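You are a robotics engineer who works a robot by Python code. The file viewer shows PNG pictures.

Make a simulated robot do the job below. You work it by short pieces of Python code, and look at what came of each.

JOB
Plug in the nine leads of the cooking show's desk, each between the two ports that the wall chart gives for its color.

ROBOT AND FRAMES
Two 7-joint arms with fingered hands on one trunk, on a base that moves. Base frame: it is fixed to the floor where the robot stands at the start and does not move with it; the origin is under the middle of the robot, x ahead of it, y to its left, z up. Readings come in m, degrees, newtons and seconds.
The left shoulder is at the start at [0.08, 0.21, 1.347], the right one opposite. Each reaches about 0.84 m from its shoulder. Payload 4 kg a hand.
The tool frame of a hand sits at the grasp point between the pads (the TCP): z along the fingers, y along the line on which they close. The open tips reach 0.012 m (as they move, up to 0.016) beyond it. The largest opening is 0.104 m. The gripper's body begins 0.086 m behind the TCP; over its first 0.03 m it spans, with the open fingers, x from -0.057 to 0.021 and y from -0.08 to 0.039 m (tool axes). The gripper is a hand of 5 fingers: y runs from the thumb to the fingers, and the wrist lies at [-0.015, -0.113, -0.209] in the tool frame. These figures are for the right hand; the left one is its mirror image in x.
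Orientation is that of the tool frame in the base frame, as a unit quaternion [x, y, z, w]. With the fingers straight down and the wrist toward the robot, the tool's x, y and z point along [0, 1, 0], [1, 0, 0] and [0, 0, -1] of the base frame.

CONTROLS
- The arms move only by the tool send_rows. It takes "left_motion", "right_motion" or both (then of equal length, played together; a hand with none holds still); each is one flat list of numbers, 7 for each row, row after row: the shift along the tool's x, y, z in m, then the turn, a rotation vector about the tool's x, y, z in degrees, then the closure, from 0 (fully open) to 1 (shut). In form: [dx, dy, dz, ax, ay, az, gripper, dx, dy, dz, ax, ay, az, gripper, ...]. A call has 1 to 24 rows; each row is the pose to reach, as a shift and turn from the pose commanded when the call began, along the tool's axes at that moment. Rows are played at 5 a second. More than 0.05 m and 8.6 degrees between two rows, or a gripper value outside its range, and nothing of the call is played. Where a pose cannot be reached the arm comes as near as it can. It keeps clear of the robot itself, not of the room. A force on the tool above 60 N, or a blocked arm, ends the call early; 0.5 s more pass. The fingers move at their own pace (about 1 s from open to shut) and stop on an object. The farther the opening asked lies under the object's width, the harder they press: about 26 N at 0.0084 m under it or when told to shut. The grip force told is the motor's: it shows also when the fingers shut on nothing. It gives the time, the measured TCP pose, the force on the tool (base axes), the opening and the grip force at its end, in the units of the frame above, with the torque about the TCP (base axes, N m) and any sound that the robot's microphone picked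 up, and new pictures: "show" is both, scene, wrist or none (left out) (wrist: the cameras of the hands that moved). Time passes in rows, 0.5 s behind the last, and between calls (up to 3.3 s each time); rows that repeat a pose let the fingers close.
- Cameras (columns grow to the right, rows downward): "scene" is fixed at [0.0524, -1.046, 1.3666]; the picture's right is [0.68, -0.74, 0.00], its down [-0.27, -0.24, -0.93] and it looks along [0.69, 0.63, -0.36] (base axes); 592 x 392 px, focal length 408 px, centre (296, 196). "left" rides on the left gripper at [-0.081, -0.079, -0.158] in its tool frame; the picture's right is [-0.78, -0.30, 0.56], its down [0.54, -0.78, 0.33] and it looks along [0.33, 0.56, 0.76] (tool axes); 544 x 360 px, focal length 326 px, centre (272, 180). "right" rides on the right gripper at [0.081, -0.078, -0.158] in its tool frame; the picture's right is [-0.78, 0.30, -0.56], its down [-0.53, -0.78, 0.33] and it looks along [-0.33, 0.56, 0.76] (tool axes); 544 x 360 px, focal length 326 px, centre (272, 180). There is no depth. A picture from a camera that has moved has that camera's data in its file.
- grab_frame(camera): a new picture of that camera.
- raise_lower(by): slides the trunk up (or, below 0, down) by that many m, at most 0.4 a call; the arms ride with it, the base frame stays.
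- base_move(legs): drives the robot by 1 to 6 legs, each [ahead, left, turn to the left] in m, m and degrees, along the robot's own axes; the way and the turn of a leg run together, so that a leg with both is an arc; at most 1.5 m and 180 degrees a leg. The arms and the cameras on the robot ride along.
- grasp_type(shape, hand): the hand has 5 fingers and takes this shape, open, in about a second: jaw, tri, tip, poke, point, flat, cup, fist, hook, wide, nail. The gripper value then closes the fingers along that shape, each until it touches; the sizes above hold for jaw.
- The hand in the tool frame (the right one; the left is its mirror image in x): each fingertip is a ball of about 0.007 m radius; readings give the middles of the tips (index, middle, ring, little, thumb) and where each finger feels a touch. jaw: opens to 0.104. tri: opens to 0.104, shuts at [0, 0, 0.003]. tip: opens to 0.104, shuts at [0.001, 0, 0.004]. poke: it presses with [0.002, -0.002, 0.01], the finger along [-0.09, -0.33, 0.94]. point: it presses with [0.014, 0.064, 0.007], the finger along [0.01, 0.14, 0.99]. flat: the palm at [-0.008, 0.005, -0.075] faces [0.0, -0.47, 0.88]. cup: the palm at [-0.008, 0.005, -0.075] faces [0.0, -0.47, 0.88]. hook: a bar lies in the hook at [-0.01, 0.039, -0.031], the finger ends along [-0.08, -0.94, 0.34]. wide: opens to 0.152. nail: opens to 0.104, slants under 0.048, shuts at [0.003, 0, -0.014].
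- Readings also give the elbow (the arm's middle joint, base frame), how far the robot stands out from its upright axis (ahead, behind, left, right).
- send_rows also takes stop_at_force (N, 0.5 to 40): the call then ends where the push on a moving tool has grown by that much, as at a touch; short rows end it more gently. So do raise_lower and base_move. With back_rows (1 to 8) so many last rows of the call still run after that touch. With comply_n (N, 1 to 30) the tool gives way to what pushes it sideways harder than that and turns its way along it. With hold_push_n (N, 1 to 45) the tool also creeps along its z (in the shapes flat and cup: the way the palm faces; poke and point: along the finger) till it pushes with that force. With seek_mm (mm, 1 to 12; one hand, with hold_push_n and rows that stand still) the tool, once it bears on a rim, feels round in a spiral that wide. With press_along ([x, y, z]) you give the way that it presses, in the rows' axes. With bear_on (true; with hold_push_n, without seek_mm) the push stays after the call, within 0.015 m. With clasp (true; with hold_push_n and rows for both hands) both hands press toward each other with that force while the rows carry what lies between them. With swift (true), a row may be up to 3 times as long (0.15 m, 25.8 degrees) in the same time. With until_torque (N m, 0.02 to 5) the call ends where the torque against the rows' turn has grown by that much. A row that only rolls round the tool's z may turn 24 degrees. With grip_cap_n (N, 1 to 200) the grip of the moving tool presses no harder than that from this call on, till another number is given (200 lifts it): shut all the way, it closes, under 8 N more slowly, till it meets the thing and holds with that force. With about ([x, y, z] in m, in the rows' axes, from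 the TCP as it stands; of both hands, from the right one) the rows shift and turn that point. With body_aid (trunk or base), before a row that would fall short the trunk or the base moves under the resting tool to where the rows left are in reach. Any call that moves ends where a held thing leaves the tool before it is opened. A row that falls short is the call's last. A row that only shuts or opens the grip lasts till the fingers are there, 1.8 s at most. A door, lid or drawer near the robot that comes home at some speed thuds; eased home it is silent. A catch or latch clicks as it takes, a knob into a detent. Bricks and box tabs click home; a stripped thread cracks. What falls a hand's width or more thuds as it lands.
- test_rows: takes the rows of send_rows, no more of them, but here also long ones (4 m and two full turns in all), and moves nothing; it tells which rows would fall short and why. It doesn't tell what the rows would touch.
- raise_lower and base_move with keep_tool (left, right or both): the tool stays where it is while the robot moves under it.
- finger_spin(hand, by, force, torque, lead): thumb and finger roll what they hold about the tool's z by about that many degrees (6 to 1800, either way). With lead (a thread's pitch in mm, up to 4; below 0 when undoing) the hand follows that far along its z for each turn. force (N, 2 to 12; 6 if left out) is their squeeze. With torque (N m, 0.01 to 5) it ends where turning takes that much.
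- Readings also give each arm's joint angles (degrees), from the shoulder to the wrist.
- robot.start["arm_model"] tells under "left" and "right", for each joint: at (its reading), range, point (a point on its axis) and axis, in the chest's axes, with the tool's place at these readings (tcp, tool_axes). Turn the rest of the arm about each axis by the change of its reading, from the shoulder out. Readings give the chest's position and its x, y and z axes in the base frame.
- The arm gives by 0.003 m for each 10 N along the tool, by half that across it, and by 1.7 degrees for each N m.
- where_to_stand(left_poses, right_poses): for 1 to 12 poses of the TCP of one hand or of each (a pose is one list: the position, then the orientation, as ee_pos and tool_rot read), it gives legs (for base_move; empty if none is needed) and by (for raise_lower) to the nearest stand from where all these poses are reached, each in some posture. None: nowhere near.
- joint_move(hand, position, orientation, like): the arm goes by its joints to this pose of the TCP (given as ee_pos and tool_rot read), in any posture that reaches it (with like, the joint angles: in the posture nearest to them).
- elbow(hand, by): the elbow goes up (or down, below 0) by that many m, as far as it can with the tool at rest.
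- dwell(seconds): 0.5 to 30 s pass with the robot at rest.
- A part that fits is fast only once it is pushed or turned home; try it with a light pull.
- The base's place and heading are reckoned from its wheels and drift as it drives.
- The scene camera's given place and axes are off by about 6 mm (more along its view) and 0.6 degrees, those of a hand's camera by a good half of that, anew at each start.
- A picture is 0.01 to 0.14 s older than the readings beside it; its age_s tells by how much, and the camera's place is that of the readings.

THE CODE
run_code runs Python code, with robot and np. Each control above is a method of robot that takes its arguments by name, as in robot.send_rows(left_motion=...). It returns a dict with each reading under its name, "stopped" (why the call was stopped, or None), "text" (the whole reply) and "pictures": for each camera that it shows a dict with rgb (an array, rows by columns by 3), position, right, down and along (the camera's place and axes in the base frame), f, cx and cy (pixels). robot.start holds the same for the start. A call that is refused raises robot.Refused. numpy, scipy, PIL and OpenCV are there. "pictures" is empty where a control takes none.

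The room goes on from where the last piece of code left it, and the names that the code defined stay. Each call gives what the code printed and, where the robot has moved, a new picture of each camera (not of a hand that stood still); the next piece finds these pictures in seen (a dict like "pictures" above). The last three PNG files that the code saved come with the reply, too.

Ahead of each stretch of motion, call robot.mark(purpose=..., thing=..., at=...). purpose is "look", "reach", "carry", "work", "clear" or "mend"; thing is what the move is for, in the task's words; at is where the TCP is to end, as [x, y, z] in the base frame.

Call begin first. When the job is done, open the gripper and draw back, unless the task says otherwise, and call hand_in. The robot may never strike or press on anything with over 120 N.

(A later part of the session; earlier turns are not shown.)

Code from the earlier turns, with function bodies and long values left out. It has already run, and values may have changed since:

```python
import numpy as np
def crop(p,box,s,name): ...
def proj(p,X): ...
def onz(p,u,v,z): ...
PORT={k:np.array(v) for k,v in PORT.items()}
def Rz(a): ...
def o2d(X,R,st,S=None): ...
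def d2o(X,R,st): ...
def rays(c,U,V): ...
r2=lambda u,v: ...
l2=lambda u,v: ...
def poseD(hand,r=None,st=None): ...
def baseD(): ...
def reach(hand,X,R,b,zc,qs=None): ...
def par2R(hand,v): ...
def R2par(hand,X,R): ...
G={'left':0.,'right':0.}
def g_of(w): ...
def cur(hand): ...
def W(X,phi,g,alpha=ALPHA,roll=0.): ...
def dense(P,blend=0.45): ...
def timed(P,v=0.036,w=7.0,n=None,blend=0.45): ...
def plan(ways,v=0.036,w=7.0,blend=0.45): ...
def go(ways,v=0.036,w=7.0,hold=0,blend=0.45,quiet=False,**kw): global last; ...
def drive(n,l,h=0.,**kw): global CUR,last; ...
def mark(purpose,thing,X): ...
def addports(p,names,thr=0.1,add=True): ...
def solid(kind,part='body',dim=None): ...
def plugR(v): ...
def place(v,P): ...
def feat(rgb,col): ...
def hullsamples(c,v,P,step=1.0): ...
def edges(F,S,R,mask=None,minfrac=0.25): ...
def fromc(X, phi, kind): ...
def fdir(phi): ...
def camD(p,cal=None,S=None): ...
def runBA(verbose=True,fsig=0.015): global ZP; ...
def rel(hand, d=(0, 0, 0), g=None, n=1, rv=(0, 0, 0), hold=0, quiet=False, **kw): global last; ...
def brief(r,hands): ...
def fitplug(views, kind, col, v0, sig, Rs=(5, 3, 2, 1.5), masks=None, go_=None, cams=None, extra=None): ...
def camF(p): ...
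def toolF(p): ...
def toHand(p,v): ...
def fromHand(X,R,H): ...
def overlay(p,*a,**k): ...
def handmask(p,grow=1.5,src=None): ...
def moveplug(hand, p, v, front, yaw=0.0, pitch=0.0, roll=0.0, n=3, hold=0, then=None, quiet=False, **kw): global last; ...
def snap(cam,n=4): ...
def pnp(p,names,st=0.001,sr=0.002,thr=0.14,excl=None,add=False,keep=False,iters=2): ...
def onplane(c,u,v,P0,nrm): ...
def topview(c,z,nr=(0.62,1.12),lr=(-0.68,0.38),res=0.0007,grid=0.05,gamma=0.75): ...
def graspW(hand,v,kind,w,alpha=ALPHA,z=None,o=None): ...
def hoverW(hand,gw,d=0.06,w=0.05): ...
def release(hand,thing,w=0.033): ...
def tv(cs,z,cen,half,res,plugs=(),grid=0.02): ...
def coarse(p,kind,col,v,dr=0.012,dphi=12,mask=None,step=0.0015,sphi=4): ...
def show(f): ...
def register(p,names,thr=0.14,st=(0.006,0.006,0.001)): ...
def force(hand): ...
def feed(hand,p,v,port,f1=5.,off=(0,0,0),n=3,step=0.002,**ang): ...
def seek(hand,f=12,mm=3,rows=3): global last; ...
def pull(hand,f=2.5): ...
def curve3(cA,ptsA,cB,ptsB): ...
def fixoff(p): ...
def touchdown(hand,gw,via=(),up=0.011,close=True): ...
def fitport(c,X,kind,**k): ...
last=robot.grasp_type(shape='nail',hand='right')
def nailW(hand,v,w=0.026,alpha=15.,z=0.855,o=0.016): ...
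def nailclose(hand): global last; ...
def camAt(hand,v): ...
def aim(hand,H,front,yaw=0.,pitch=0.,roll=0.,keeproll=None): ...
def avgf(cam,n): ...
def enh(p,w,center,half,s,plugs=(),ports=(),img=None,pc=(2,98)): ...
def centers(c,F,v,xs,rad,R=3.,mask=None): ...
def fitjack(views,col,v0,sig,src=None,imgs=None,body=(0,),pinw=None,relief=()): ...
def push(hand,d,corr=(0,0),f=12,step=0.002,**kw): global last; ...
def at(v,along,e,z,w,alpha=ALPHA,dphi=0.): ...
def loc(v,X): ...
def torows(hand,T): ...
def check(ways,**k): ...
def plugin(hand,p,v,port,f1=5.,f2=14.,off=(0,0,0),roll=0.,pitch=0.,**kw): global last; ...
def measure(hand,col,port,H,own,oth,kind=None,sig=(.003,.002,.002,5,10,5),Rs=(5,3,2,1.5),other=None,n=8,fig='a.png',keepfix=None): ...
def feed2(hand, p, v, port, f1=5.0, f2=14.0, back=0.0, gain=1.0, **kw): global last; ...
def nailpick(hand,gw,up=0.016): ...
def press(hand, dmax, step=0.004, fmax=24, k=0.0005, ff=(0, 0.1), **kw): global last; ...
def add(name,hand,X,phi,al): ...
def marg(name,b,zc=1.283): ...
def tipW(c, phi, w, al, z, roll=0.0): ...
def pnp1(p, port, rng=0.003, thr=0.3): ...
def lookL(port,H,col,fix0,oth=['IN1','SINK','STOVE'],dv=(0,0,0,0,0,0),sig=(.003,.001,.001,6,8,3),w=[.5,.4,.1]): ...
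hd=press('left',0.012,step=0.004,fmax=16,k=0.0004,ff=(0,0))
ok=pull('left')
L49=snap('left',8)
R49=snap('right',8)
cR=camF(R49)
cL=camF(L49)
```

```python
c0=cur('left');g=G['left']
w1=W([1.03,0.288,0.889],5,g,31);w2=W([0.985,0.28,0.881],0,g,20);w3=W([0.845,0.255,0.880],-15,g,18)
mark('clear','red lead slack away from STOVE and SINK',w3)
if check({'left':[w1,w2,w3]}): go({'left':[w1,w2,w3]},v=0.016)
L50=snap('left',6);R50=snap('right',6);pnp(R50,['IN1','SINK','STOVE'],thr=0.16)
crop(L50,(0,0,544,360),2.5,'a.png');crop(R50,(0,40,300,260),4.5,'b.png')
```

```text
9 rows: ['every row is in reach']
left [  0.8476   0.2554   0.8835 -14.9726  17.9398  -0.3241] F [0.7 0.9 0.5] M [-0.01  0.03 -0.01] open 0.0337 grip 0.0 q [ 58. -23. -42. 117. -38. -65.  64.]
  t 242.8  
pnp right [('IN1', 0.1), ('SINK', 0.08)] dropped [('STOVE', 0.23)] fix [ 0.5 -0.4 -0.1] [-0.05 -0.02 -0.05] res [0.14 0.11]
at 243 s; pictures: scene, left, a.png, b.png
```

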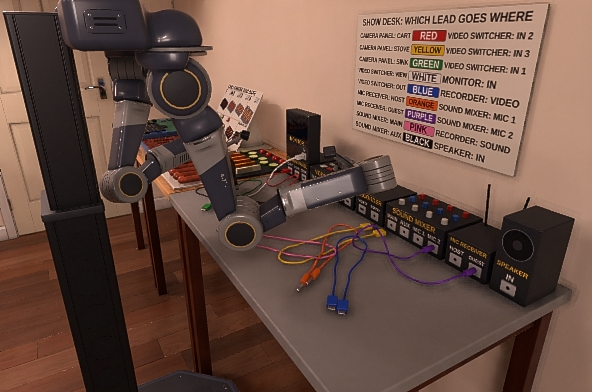

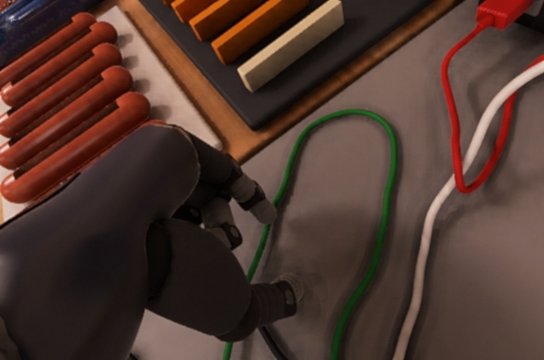

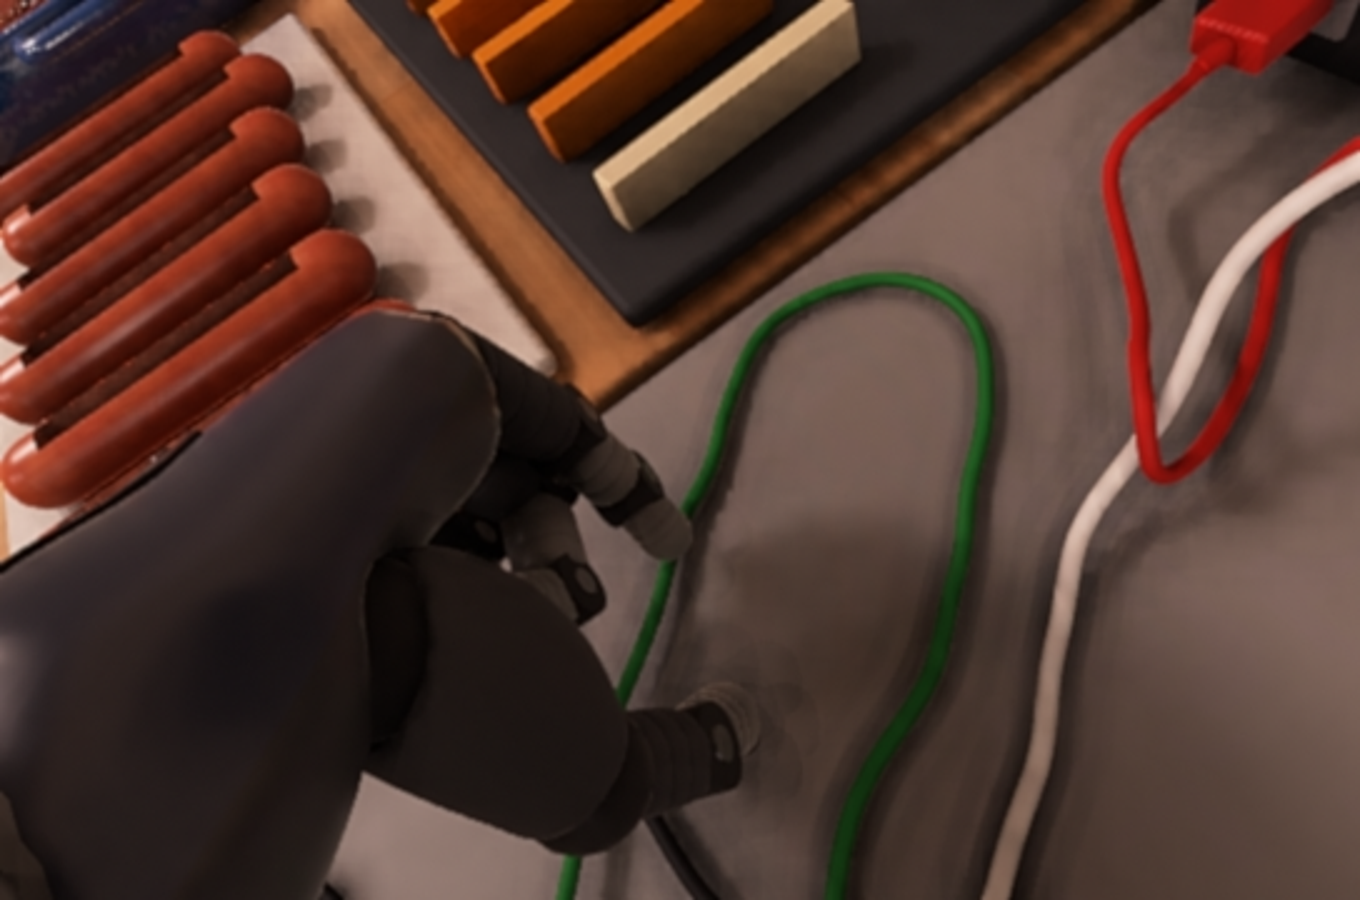

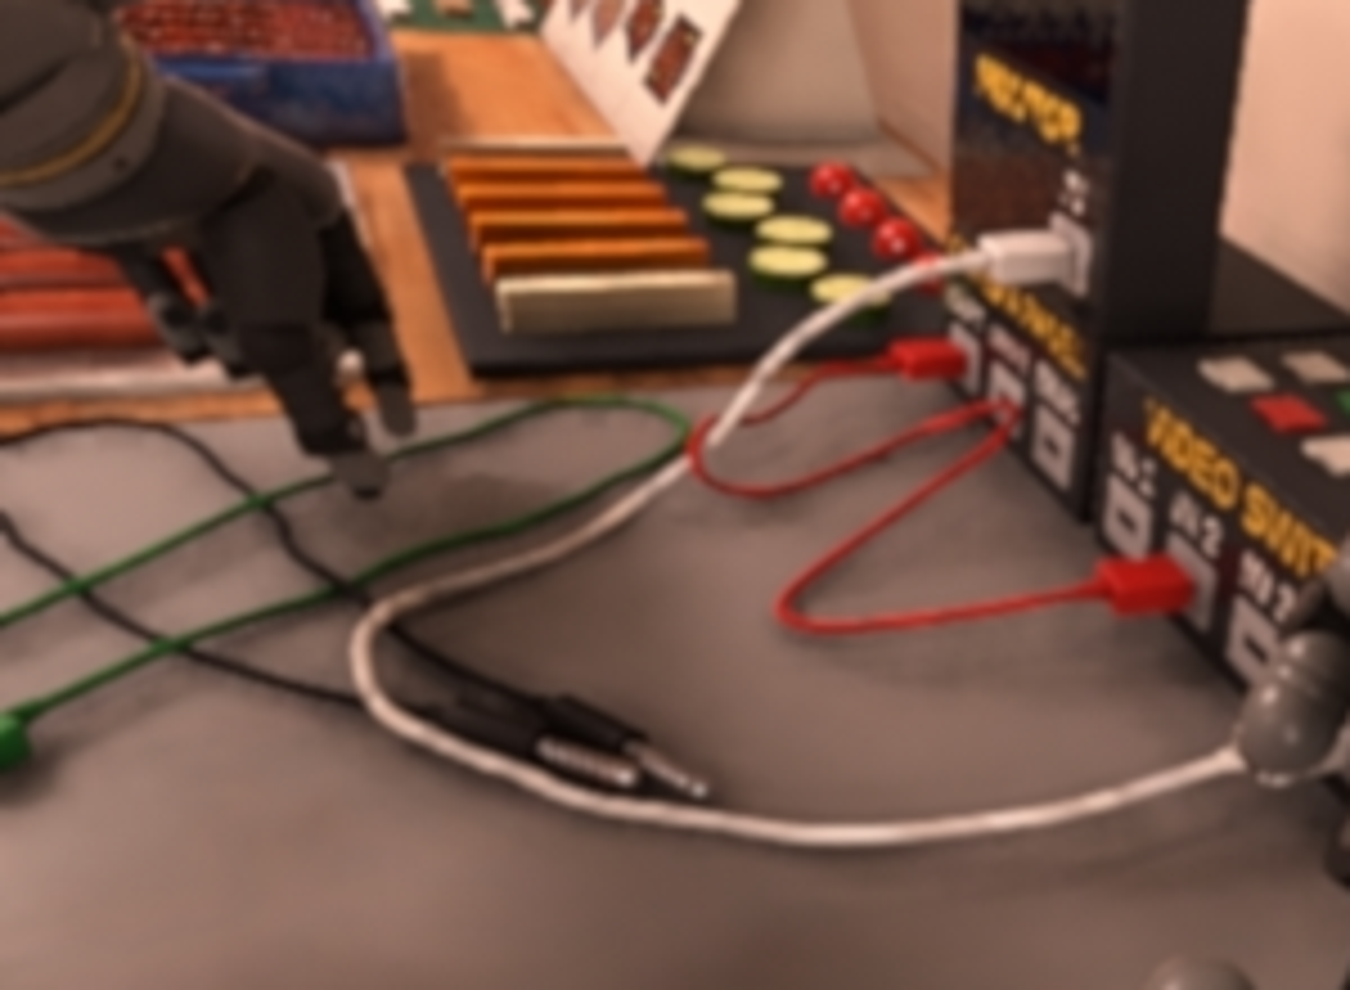

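```python
cL=camF(L50);cR=camF(R50)
def curve3(c1,pts1,c2,pts2,zr=(0.861,0.97)):
    P2=np.array(pts2,float);D=np.concatenate([np.linspace(a,b,30) for a,b in zip(P2[:-1],P2[1:])]);out=[]
    for u,v in pts1:
        zs=np.arange(zr[0],zr[1],0.0005);Xs=np.array([onz(c1,u,v,z) for z in zs]);d=np.linalg.norm(proj(c2,Xs)[:,None]-D[None],axis=2).min(1)
        loc=[i for i in range(len(d)) if d[i]<1.0 and d[i]<=d[max(i-6,0):i+7].min()]
        print((u,v),[np.round(Xs[i],3).tolist() for i in loc] or ('best',np.round(Xs[d.argmin()],3),round(d.min(),1)))
r=lambda pts:[(x/4.5,40+y/4.5) for x,y in pts];l_=lambda pts:[(round(x/2.5,1),round(y/2.5,1)) for x,y in pts]
redR=r([(890,362),(830,368),(800,388),(775,408),(740,418),(705,428),(692,458),(712,483),(760,492),(830,476),(900,445),(960,413),(1000,406),(1015,415),(990,455),(900,515),(810,580),(783,605),(800,626),(900,622),(1090,590)])
curve3(cL,l_([(1150,112),(1112,175),(1125,260),(1138,340),(1145,440),(1165,475),(1215,440),(1255,350),(1275,260)]),cR,redR)
whR=r([(980,257),(930,265),(870,290),(800,335),(750,390),(715,440),(660,485),(560,550),(440,590),(380,612)])
curve3(cL,l_([(1350,178),(1290,210),(1235,265),(1190,360),(1150,440),(1090,515),(1060,620),(1040,770)]),cR,whR)
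```

```text
(460.0, 44.8) [[1.024, 0.288, 0.885]]
(444.8, 70.0) [[1.008, 0.284, 0.878]]
(450.0, 104.0) [[0.987, 0.261, 0.879]]
(455.2, 136.0) [[0.968, 0.24, 0.885]]
(458.0, 176.0) [[0.96, 0.227, 0.865], [0.951, 0.222, 0.883]]
(466.0, 190.0) [[0.947, 0.214, 0.883]]
(486.0, 176.0) [[0.97, 0.217, 0.865], [0.952, 0.211, 0.896]]
(502.0, 140.0) [[0.998, 0.229, 0.862], [0.973, 0.219, 0.897]]
(510.0, 104.0) [[1.024, 0.244, 0.861], [0.991, 0.23, 0.9]]
(540.0, 71.2) [[0.991, 0.225, 0.925]]
(516.0, 84.0) [[0.988, 0.23, 0.917]]
(494.0, 106.0) [[0.98, 0.232, 0.907]]
(476.0, 144.0) [[0.966, 0.227, 0.893]]
(460.0, 176.0) [[0.952, 0.222, 0.881]]
(436.0, 206.0) [[0.935, 0.22, 0.869]]
(424.0, 248.0) [[0.914, 0.208, 0.864]]
(416.0, 308.0) [[0.889, 0.188, 0.863]]
at 243 s; pictures: none, as the robot has not moved
```

```python
g=G['left']
hv=hoverW('left',W([0.95,0.112,0.875],-100,g,15),0.05,0.03)
mark('mend','red lead slack that blocks STOVE',W([0.95,0.112,0.875],0,0))
ways={'left':[W([0.86,0.225,0.925],-35,g,16),hv]}
if check(ways): go(ways,hold=1)
L51=snap('left',6);R51=snap('right',6);pnp(R51,['IN1','SINK','STOVE'],thr=0.16);pnp(L51,['IN3','OUT','VIDEO','SOUND','MAIN','IN1'])
crop(L51,(0,0,544,360),2.5,'a.png');crop(R51,(0,40,300,260),4.5,'b.png')
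```

```text
15 rows: ['every row is in reach']
left [   0.9278    0.1059    0.9187 -100.0243   14.7393   -0.0983] F [-0.3 -0.9 -0.7] M [-0.03  0.    0.04] open 0.0303 grip 0.1 q [ 42.   7. -39. 108.  24. -78.  -5.]
  t 246.0  
pnp right [('IN1', 0.1), ('SINK', 0.08)] dropped [('STOVE', 0.24)] fix [ 0.5 -0.4 -0.1] [-0.05 -0.02 -0.05] res [0.14 0.1 ]
pnp left [('IN3', 0.09), ('OUT', 0.09)] dropped [('VIDEO', None), ('SOUND', None), ('MAIN', None), ('IN1', 0.47)] fix [-0.5 -1.1 -1.2] [-0.    0.07 -0.06] res [0.07 0.05]
at 246 s; pictures: scene, left, a.png, b.png
```

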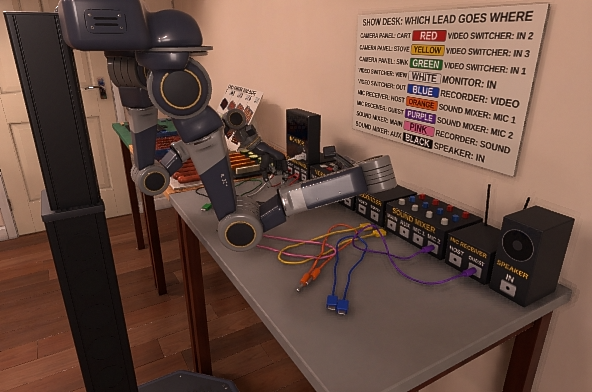

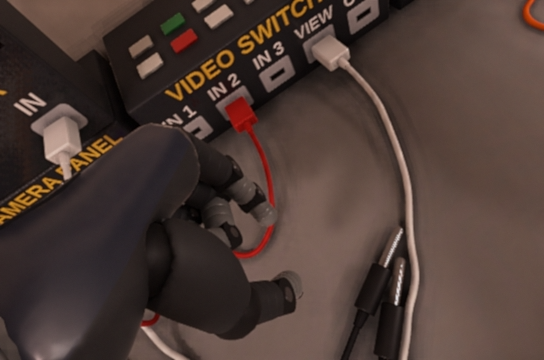

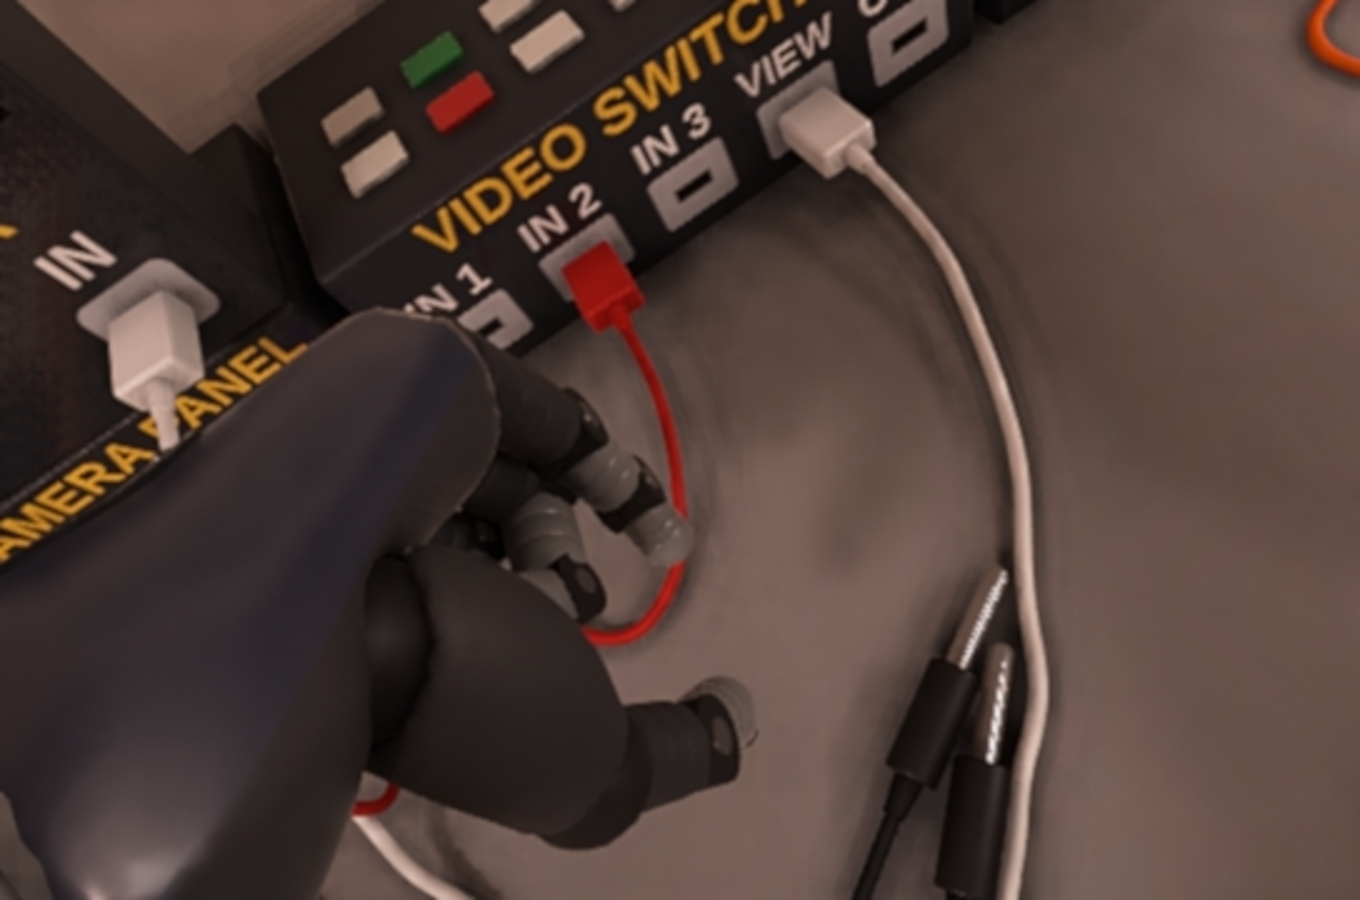

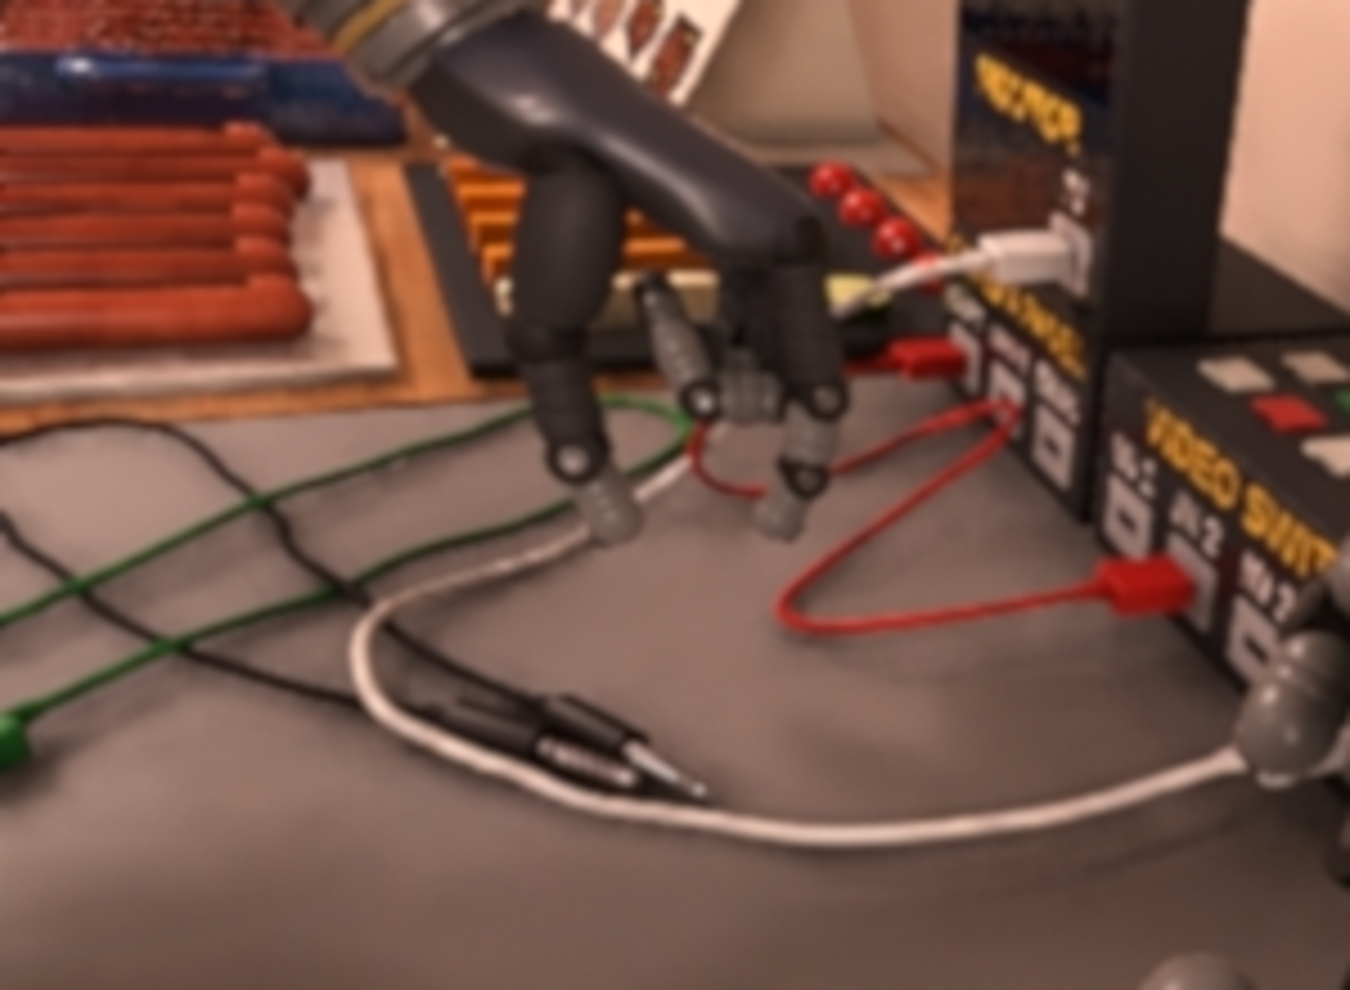

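```python
cL=camF(L51);cR=camF(R51)
curve3(cL,l_([(635,345),(660,400),(677,470),(675,575),(655,612),(620,637),(595,635)]),cR,redR)
```

```text
(254.0, 138.0) [[1.036, 0.079, 0.884], [0.994, 0.079, 0.93], [0.98, 0.079, 0.945], [0.958, 0.079, 0.969]]
(264.0, 160.0) [[1.012, 0.083, 0.882], [0.982, 0.082, 0.92], [0.967, 0.081, 0.939], [0.948, 0.081, 0.963]]
(270.8, 188.0) [[0.99, 0.091, 0.876], [0.969, 0.089, 0.907], [0.953, 0.087, 0.932], [0.937, 0.086, 0.955]]
(270.0, 230.0) [[0.964, 0.109, 0.868], [0.956, 0.107, 0.883], [0.933, 0.101, 0.927], [0.925, 0.099, 0.941]]
(262.0, 244.8) [[0.956, 0.12, 0.869], [0.925, 0.108, 0.933]]
(248.0, 254.8) [[0.959, 0.134, 0.862], [0.927, 0.118, 0.928]]
(238.0, 254.0) [[0.965, 0.142, 0.862], [0.938, 0.127, 0.914], [0.93, 0.123, 0.929]]
at 246 s; pictures: none, as the robot has not moved
```

```python
g=G['left']
d0=W([0.953,0.130,0.8757],-100,g,15,-8)
ok=touchdown('left',d0,close=False,up=0.012);print(ok,last.get('left_touch'))
if ok:
    c0=cur('left');up=0.0004*max(force('left')[2]-0.3,0)+0.0005
    rel('left',(-0.098,0.004,up),n=10)
L52=snap('left',6);R52=snap('right',6);pnp(R52,['IN1','SINK','STOVE'],thr=0.16)
crop(L52,(0,0,544,360),2.5,'a.png');crop(R52,(0,40,300,260),4.5,'b.png')
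```

```text
down [ 0.0008 -0.0006  0.     -0.1787 -0.0289  0.2244] F [ 0.5 -0.   1.4] stopped
True [[0.0048, 0.0227, 0.0109], None, None, None, None]
left [   0.8548    0.1321    0.876  -100.0685   15.0448   -8.1095] F [ 0.4 -0.3  1.7] M [ 0.02 -0.02  0.02] open 0.0313 grip 0.1 q [ 50.  -6. -35. 111.  20. -84. -18.]
  t 251.6  {'left_touch': [[0.0045, 0.023, 0.0109], None, None, None, None], 'heard': 'pop'}
pnp right [('IN1', 0.08), ('SINK', 0.13), ('STOVE', 0.1)] dropped [] fix [ 0.5 -0.5 -0.2] [-0.05 -0.01 -0.04] res [0.11 0.35 0.22]
at 252 s; pictures: scene, left, a.png, b.png
```

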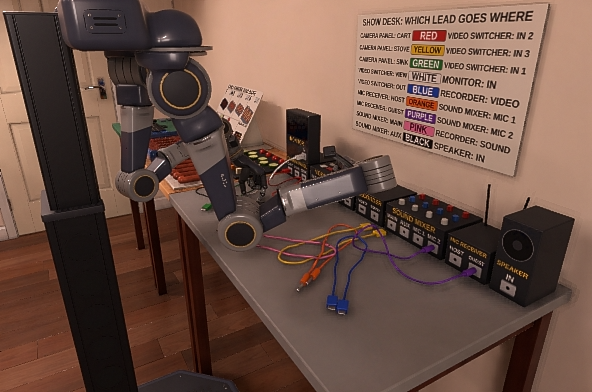

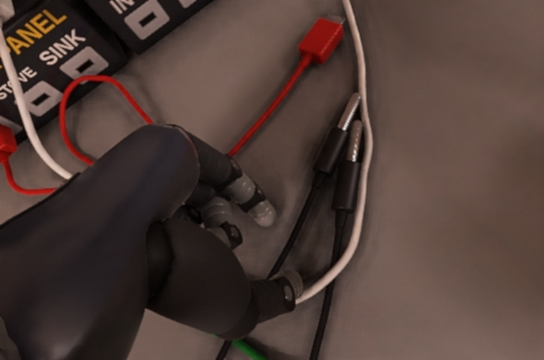

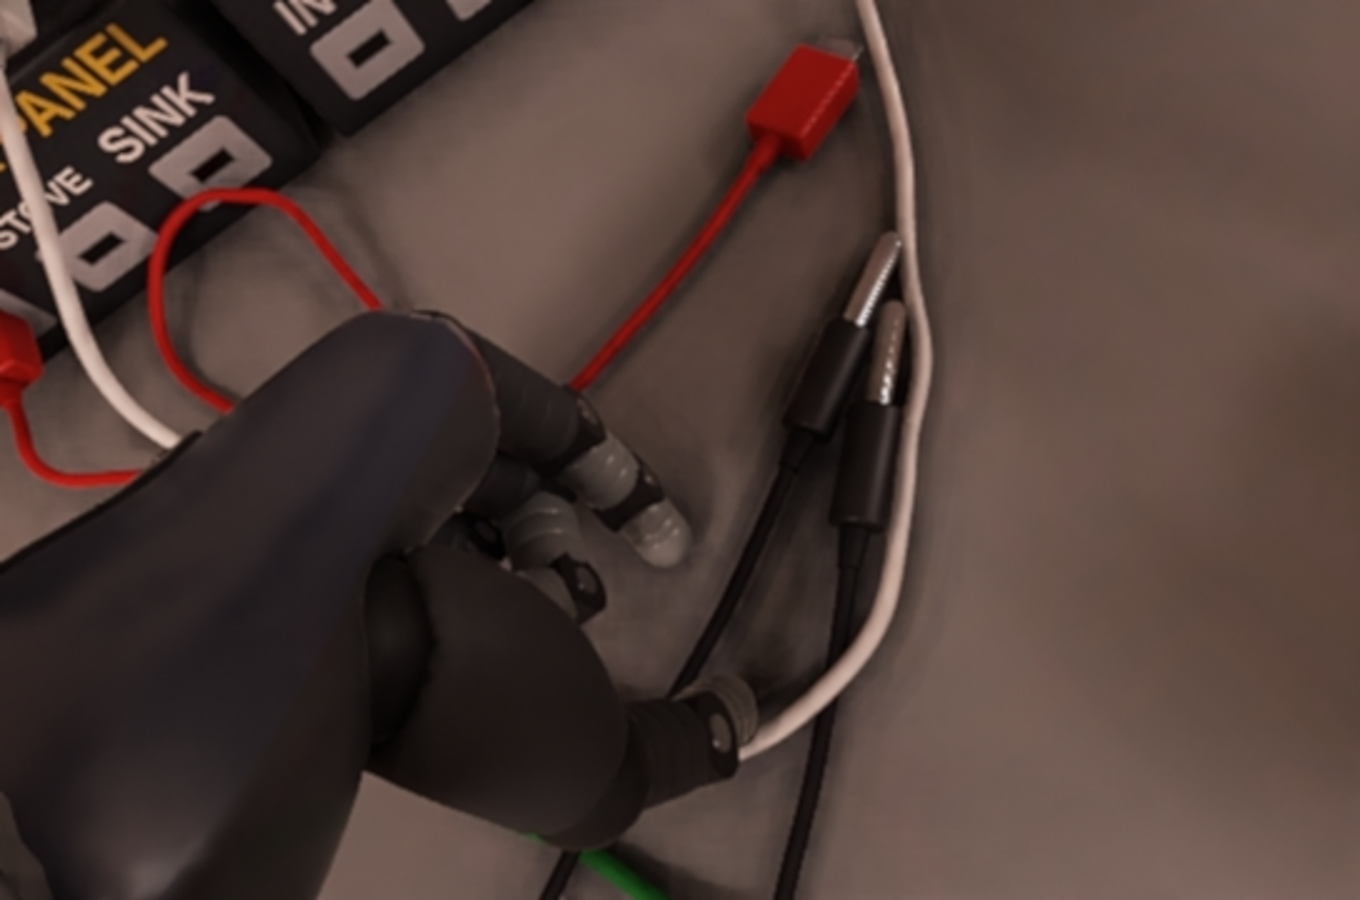

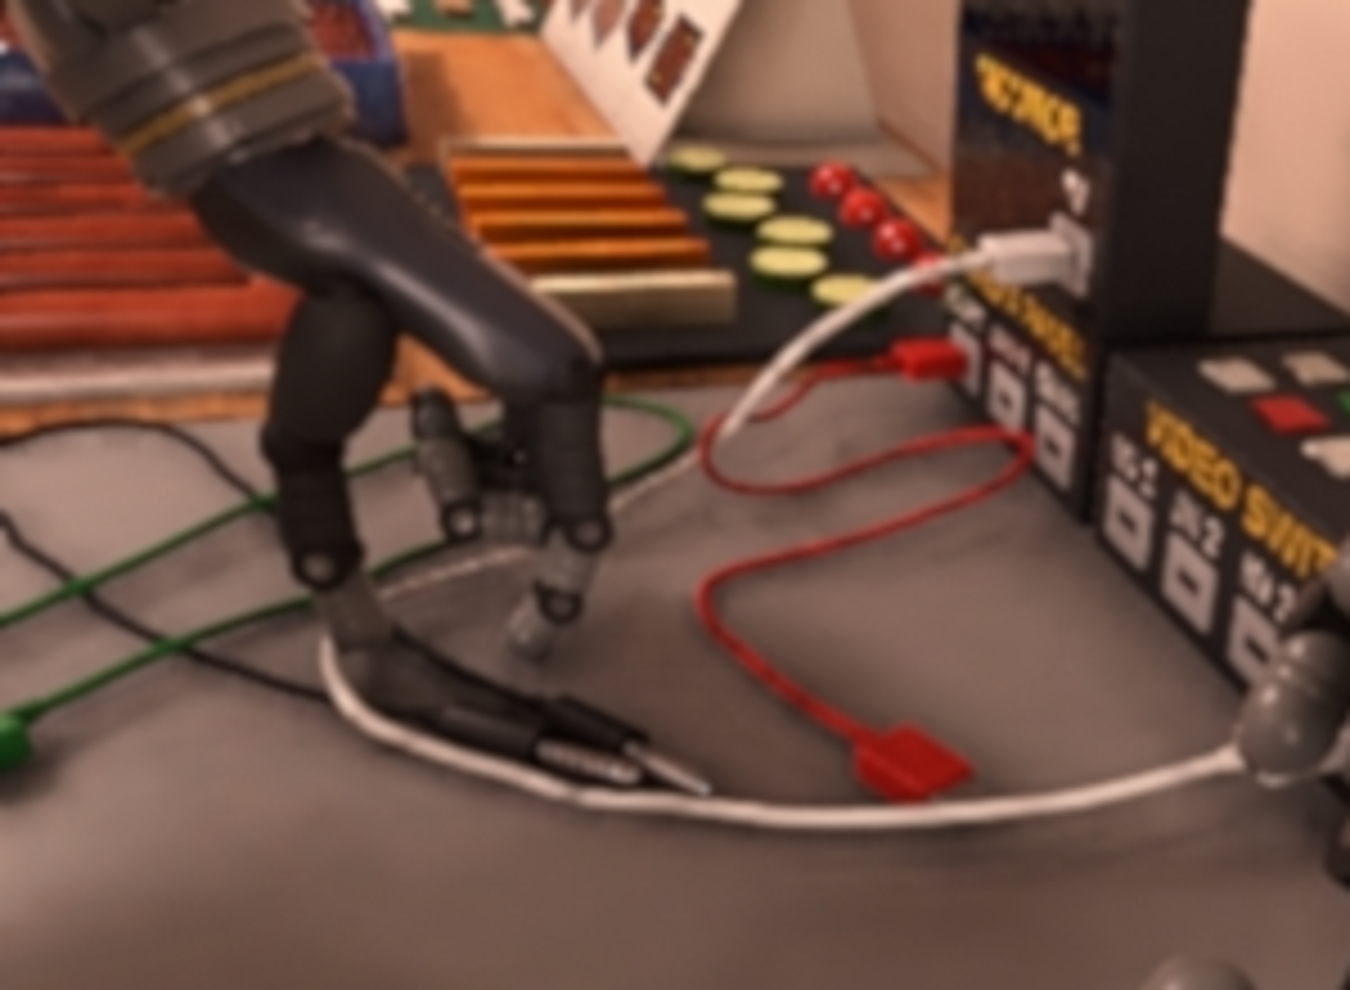

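```python
HEARD=[]
_go=go
def go(ways,v=0.036,w=7.0,hold=0,blend=0.45,quiet=False,**kw):
    global last
    T,n=plan(ways,v,w,blend)
    if hold: T={h:np.concatenate([t,np.repeat(t[-1:],hold,0)]) for h,t in T.items()};n+=hold
    for ix in np.array_split(np.arange(n),int(np.ceil(n/24))):
        last=robot.send_rows(**{h+'_motion':torows(h,T[h][ix]) for h in T},**kw)
        for h in T:G[h]=float(T[h][ix[-1],6])
        if last.get('heard'): print('HEARD',last['heard']);HEARD.append((last['t'],last['heard']))
        if last['stopped'] or last.get('heard'):break
    if not quiet: brief(last,T)
    return last
pnp(L52,['IN1','SINK','STOVE'],thr=0.16)
cL=camF(L52);X=onz(cL,321,41,0.869);print(X)
v0=fromc([X[0],X[1],0.8666],-60,'h');v0=coarse(L52,'h','red',v0,dr=0.006,dphi=20)
f52=fitplug([L52,R52],'h','red',v0,[.002,.002,.0004,4,1,1],masks=[handmask(L52),handmask(R52)]);show(f52)
tv([cL,camF(R52)],0.868,(0.92,0.05),0.08,0.0002,plugs=[('h',f52['v'])],grid=0.01).save('a.png')
```

```text
pnp left [('IN1', 0.09)] dropped [('SINK', 0.21), ('STOVE', 0.41)] fix [ 0.2 -0.4  0.3] [-0.01 -0.03 -0.03] res [0.02]
[0.9654 0.0258 0.869 ]
[  0.9733   0.011    0.8663 -67.6517  -0.5339   0.0586] med 0.15 n 169 bias [-0.63 -0.32] sd [0.3 0.2 0.3] [0.7 0.8 0.9]
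at 252 s; pictures: a.png
```

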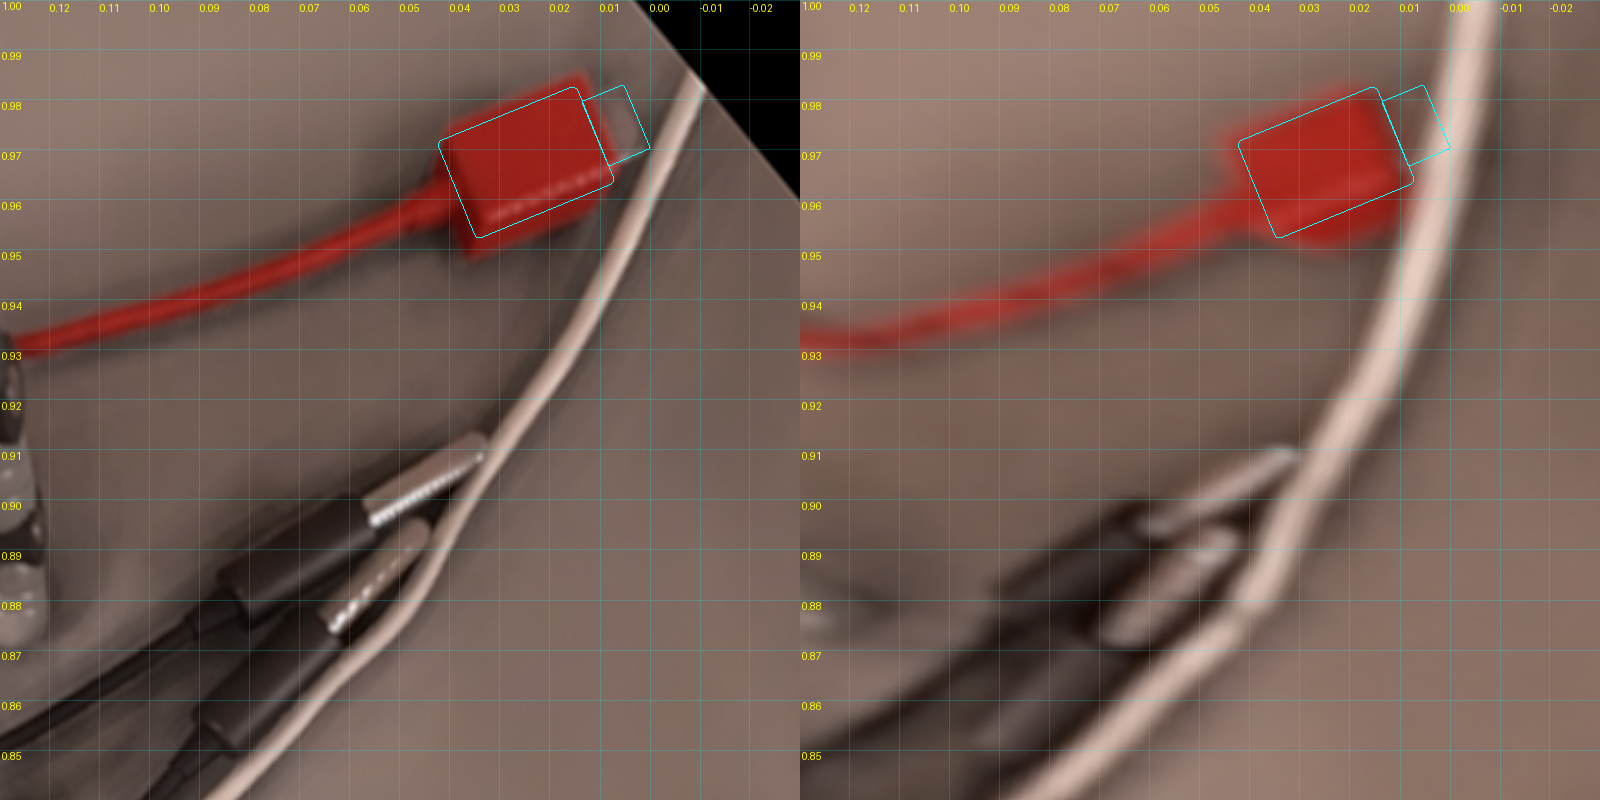

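```python
vr=f52['v'];gw=tipW(vr[:3]-0.0165*fdir(vr[3]),vr[3],0.031,25,0.8724)
c0=cur('left');hv=hoverW('left',gw,0.035,0.031);hv[6]=G['left'];gw[6]=G['left']
mark('mend','red lead plug that came out of IN 2',gw)
ways={'left':[c0+[0,0,0.03,0,0,3,0],hv],'right':[W([0.93,-0.28,1.0],122,G['right'],35,-22)]}
if check(ways): go(ways,hold=1)
L53=snap('left',6);pnp(L53,['IN1','IN2','IN3','OUT'])
f53=fitplug([L53],'h','red',vr,[.002,.002,.0002,4,.5,.5]);show(f53);print(fixoff(L53))
overlay(L53,[('h',f53['v'])],center=vr[:3],half=(80,60),s=5).save('a.png')
```

```text
8 rows: ['every row is in reach']
left [  0.9533   0.0248   0.9051 -67.953   24.8687   0.1135] F [-0.1 -0.6 -0.6] M [ 0.03 -0.02  0.  ] open 0.0291 grip 0.1 q [ 34.   3. -54. 105.  -8. -64.  52.]
right [  0.9306  -0.2814   0.9997 122.2872  35.2521 -21.8243] F [-0.3 -0.3 -0.4] M [ 0.   -0.01  0.02] open 0.0289 grip 0.2 q [  22.   25.   19.   84.   63. -109.  -44.]
  t 254.2  
pnp left [('IN1', 0.11), ('IN2', 0.08), ('IN3', 0.09), ('OUT', 0.09)] dropped [] fix [0.2 0.4 1.4] [ 0.04 -0.05  0.01] res [0.04 0.07 0.04 0.01]
[  0.9731   0.0107   0.8663 -67.8362  -0.493    0.0845] med 0.07 n 133 bias [-0.49] sd [0.1 0.1 0.2] [0.5 0.5 0.5]
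[0.0003 0.0005 0.0014]
at 254 s; pictures: scene, right, left, a.png
```

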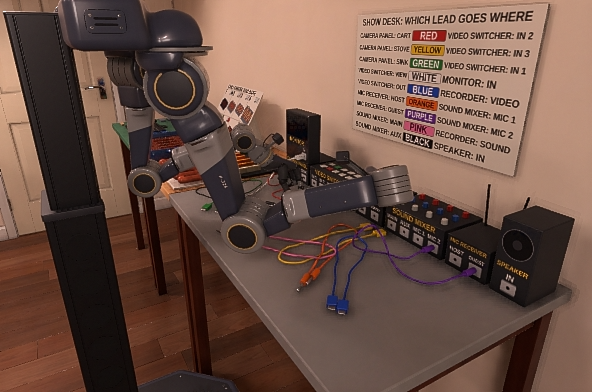

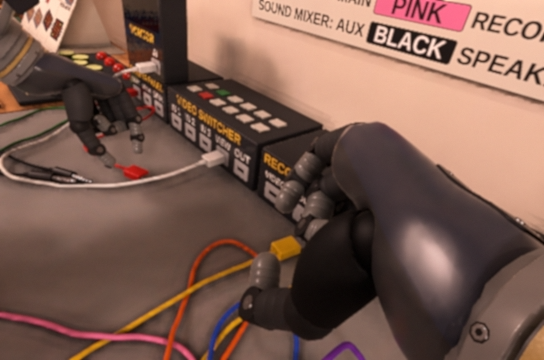

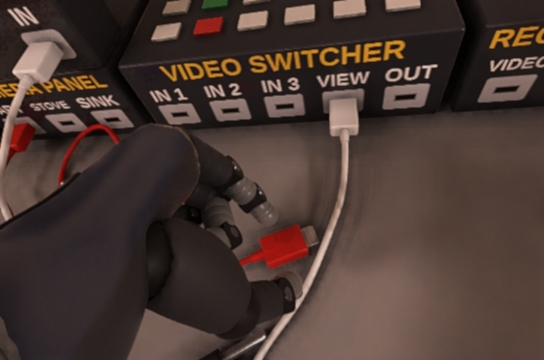

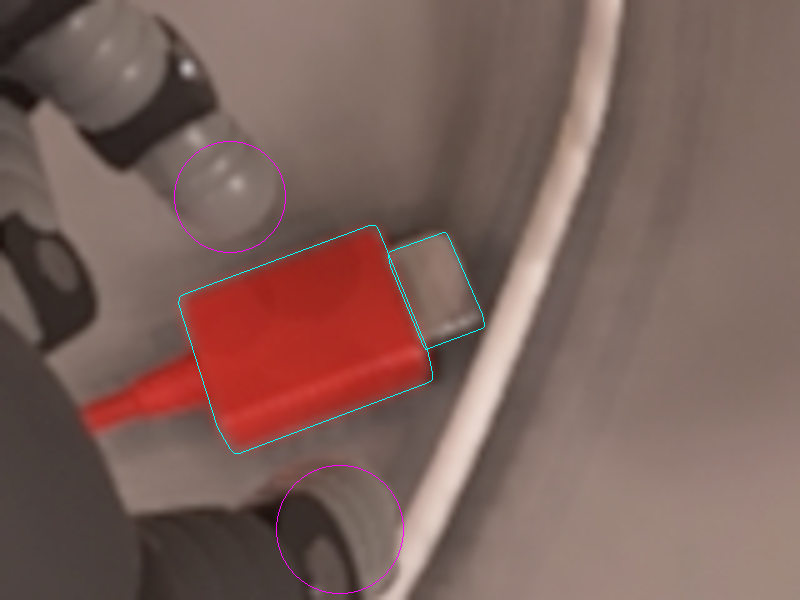

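```python
vr=f53['v'];gw=tipW(vr[:3]-0.016*fdir(vr[3]),vr[3],0.031,25,0.8724);gw[6]=G['left']
ok=touchdown('left',gw,up=0.012);print(ok)
L54=snap('left',6)
f54=fitplug([L54],'h','red',vr,[.002,.002,.0005,5,2,2]);show(f54);H=toHand(L54,f54['v']);print(H[0])
overlay(L54,[('h',f54['v'])],center=vr[:3],half=(66,50),s=6).save('a.png')
```

```text
down [ 0.0004 -0.0014 -0.0007 -0.0578 -0.2318  0.021 ] F [-0.3 -0.1 -0.1] stopped
left [  0.9665   0.0257   0.8715 -67.9192  25.0335   0.265 ] F [-0.6  0.1  0.3] M [-0.01  0.01 -0.02] open 0.0196 grip 12.0 q [ 34.   4. -53.  98.  -8. -58.  53.]
  t 259.2  {'left_touch': [[0.0003, 0.0113, 0.0035], None, None, None, [0.0005, -0.0104, 0.0024]]}
  tips [-0.0003, 0.0153, 0.0029] [-0.0001, -0.0149, 0.0021]
True
[  0.9731   0.0139   0.8665 -68.1443   0.1583   0.2488] med 0.09 n 87 bias [-0.2] sd [0.2 0.1 0.5] [0.6 1.4 1.9]
[-0.0105  0.0012  0.0111]
at 259 s; pictures: scene, left, a.png
```

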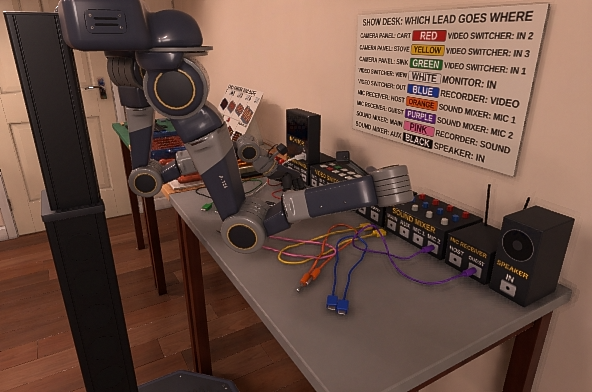

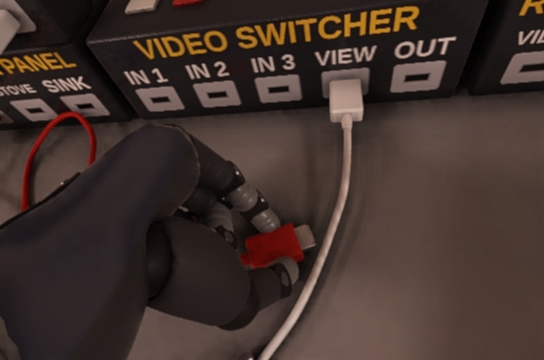

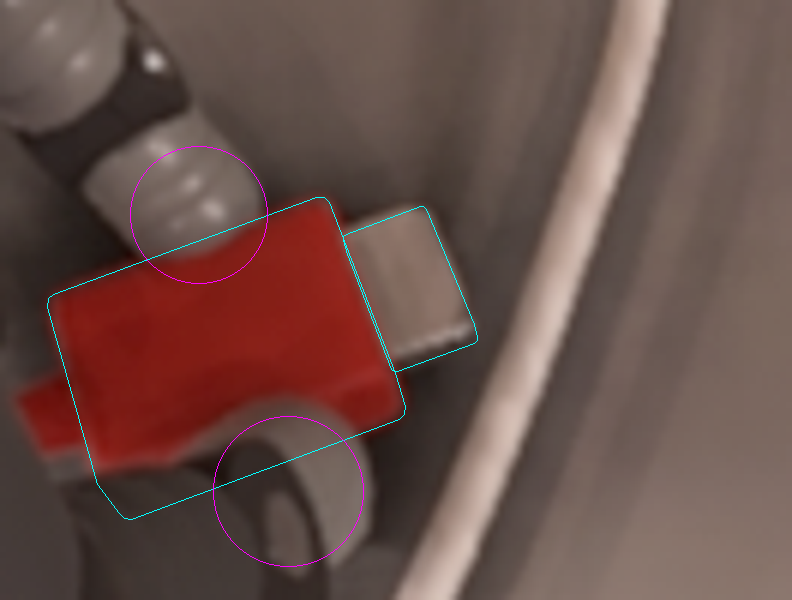

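```python
c0=cur('left');pre=aim('left',H,PORT['IN2']-[0.024,0,0]);print(pre)
mark('mend','red lead plug back to IN 2, with its slack drawn off STOVE',pre)
w1=c0+[0,0,0.025,0,0,0,0];w2=W([0.905,-0.125,0.93],-85,1,25)
if check({'left':[w1,w2]}): go({'left':[w1,w2]},v=0.022)
R55=snap('right',6);S55=snap('scene',6)
crop(R55,(0,0,544,360),2.5,'a.png');crop(S55,(200,120,400,260),6,'b.png')
```

```text
[ 1.0467  0.0747  0.8898  0.2877 24.9953  0.0847  1.    ]
8 rows: ['every row is in reach']
left [  0.904   -0.1261   0.9317 -84.9943  24.9984  -0.2715] F [0.3 0.4 0.1] M [-0.01 -0.01 -0.01] open 0.02 grip 12.0 q [ 12.  18. -62. 102.  -5. -72.  68.]
  t 261.7  {'left_touch': [[-0.0002, 0.011, 0.0028], None, None, None, [0.0009, -0.0099, 0.0017]]}
at 262 s; pictures: scene, left, a.png, b.png
```

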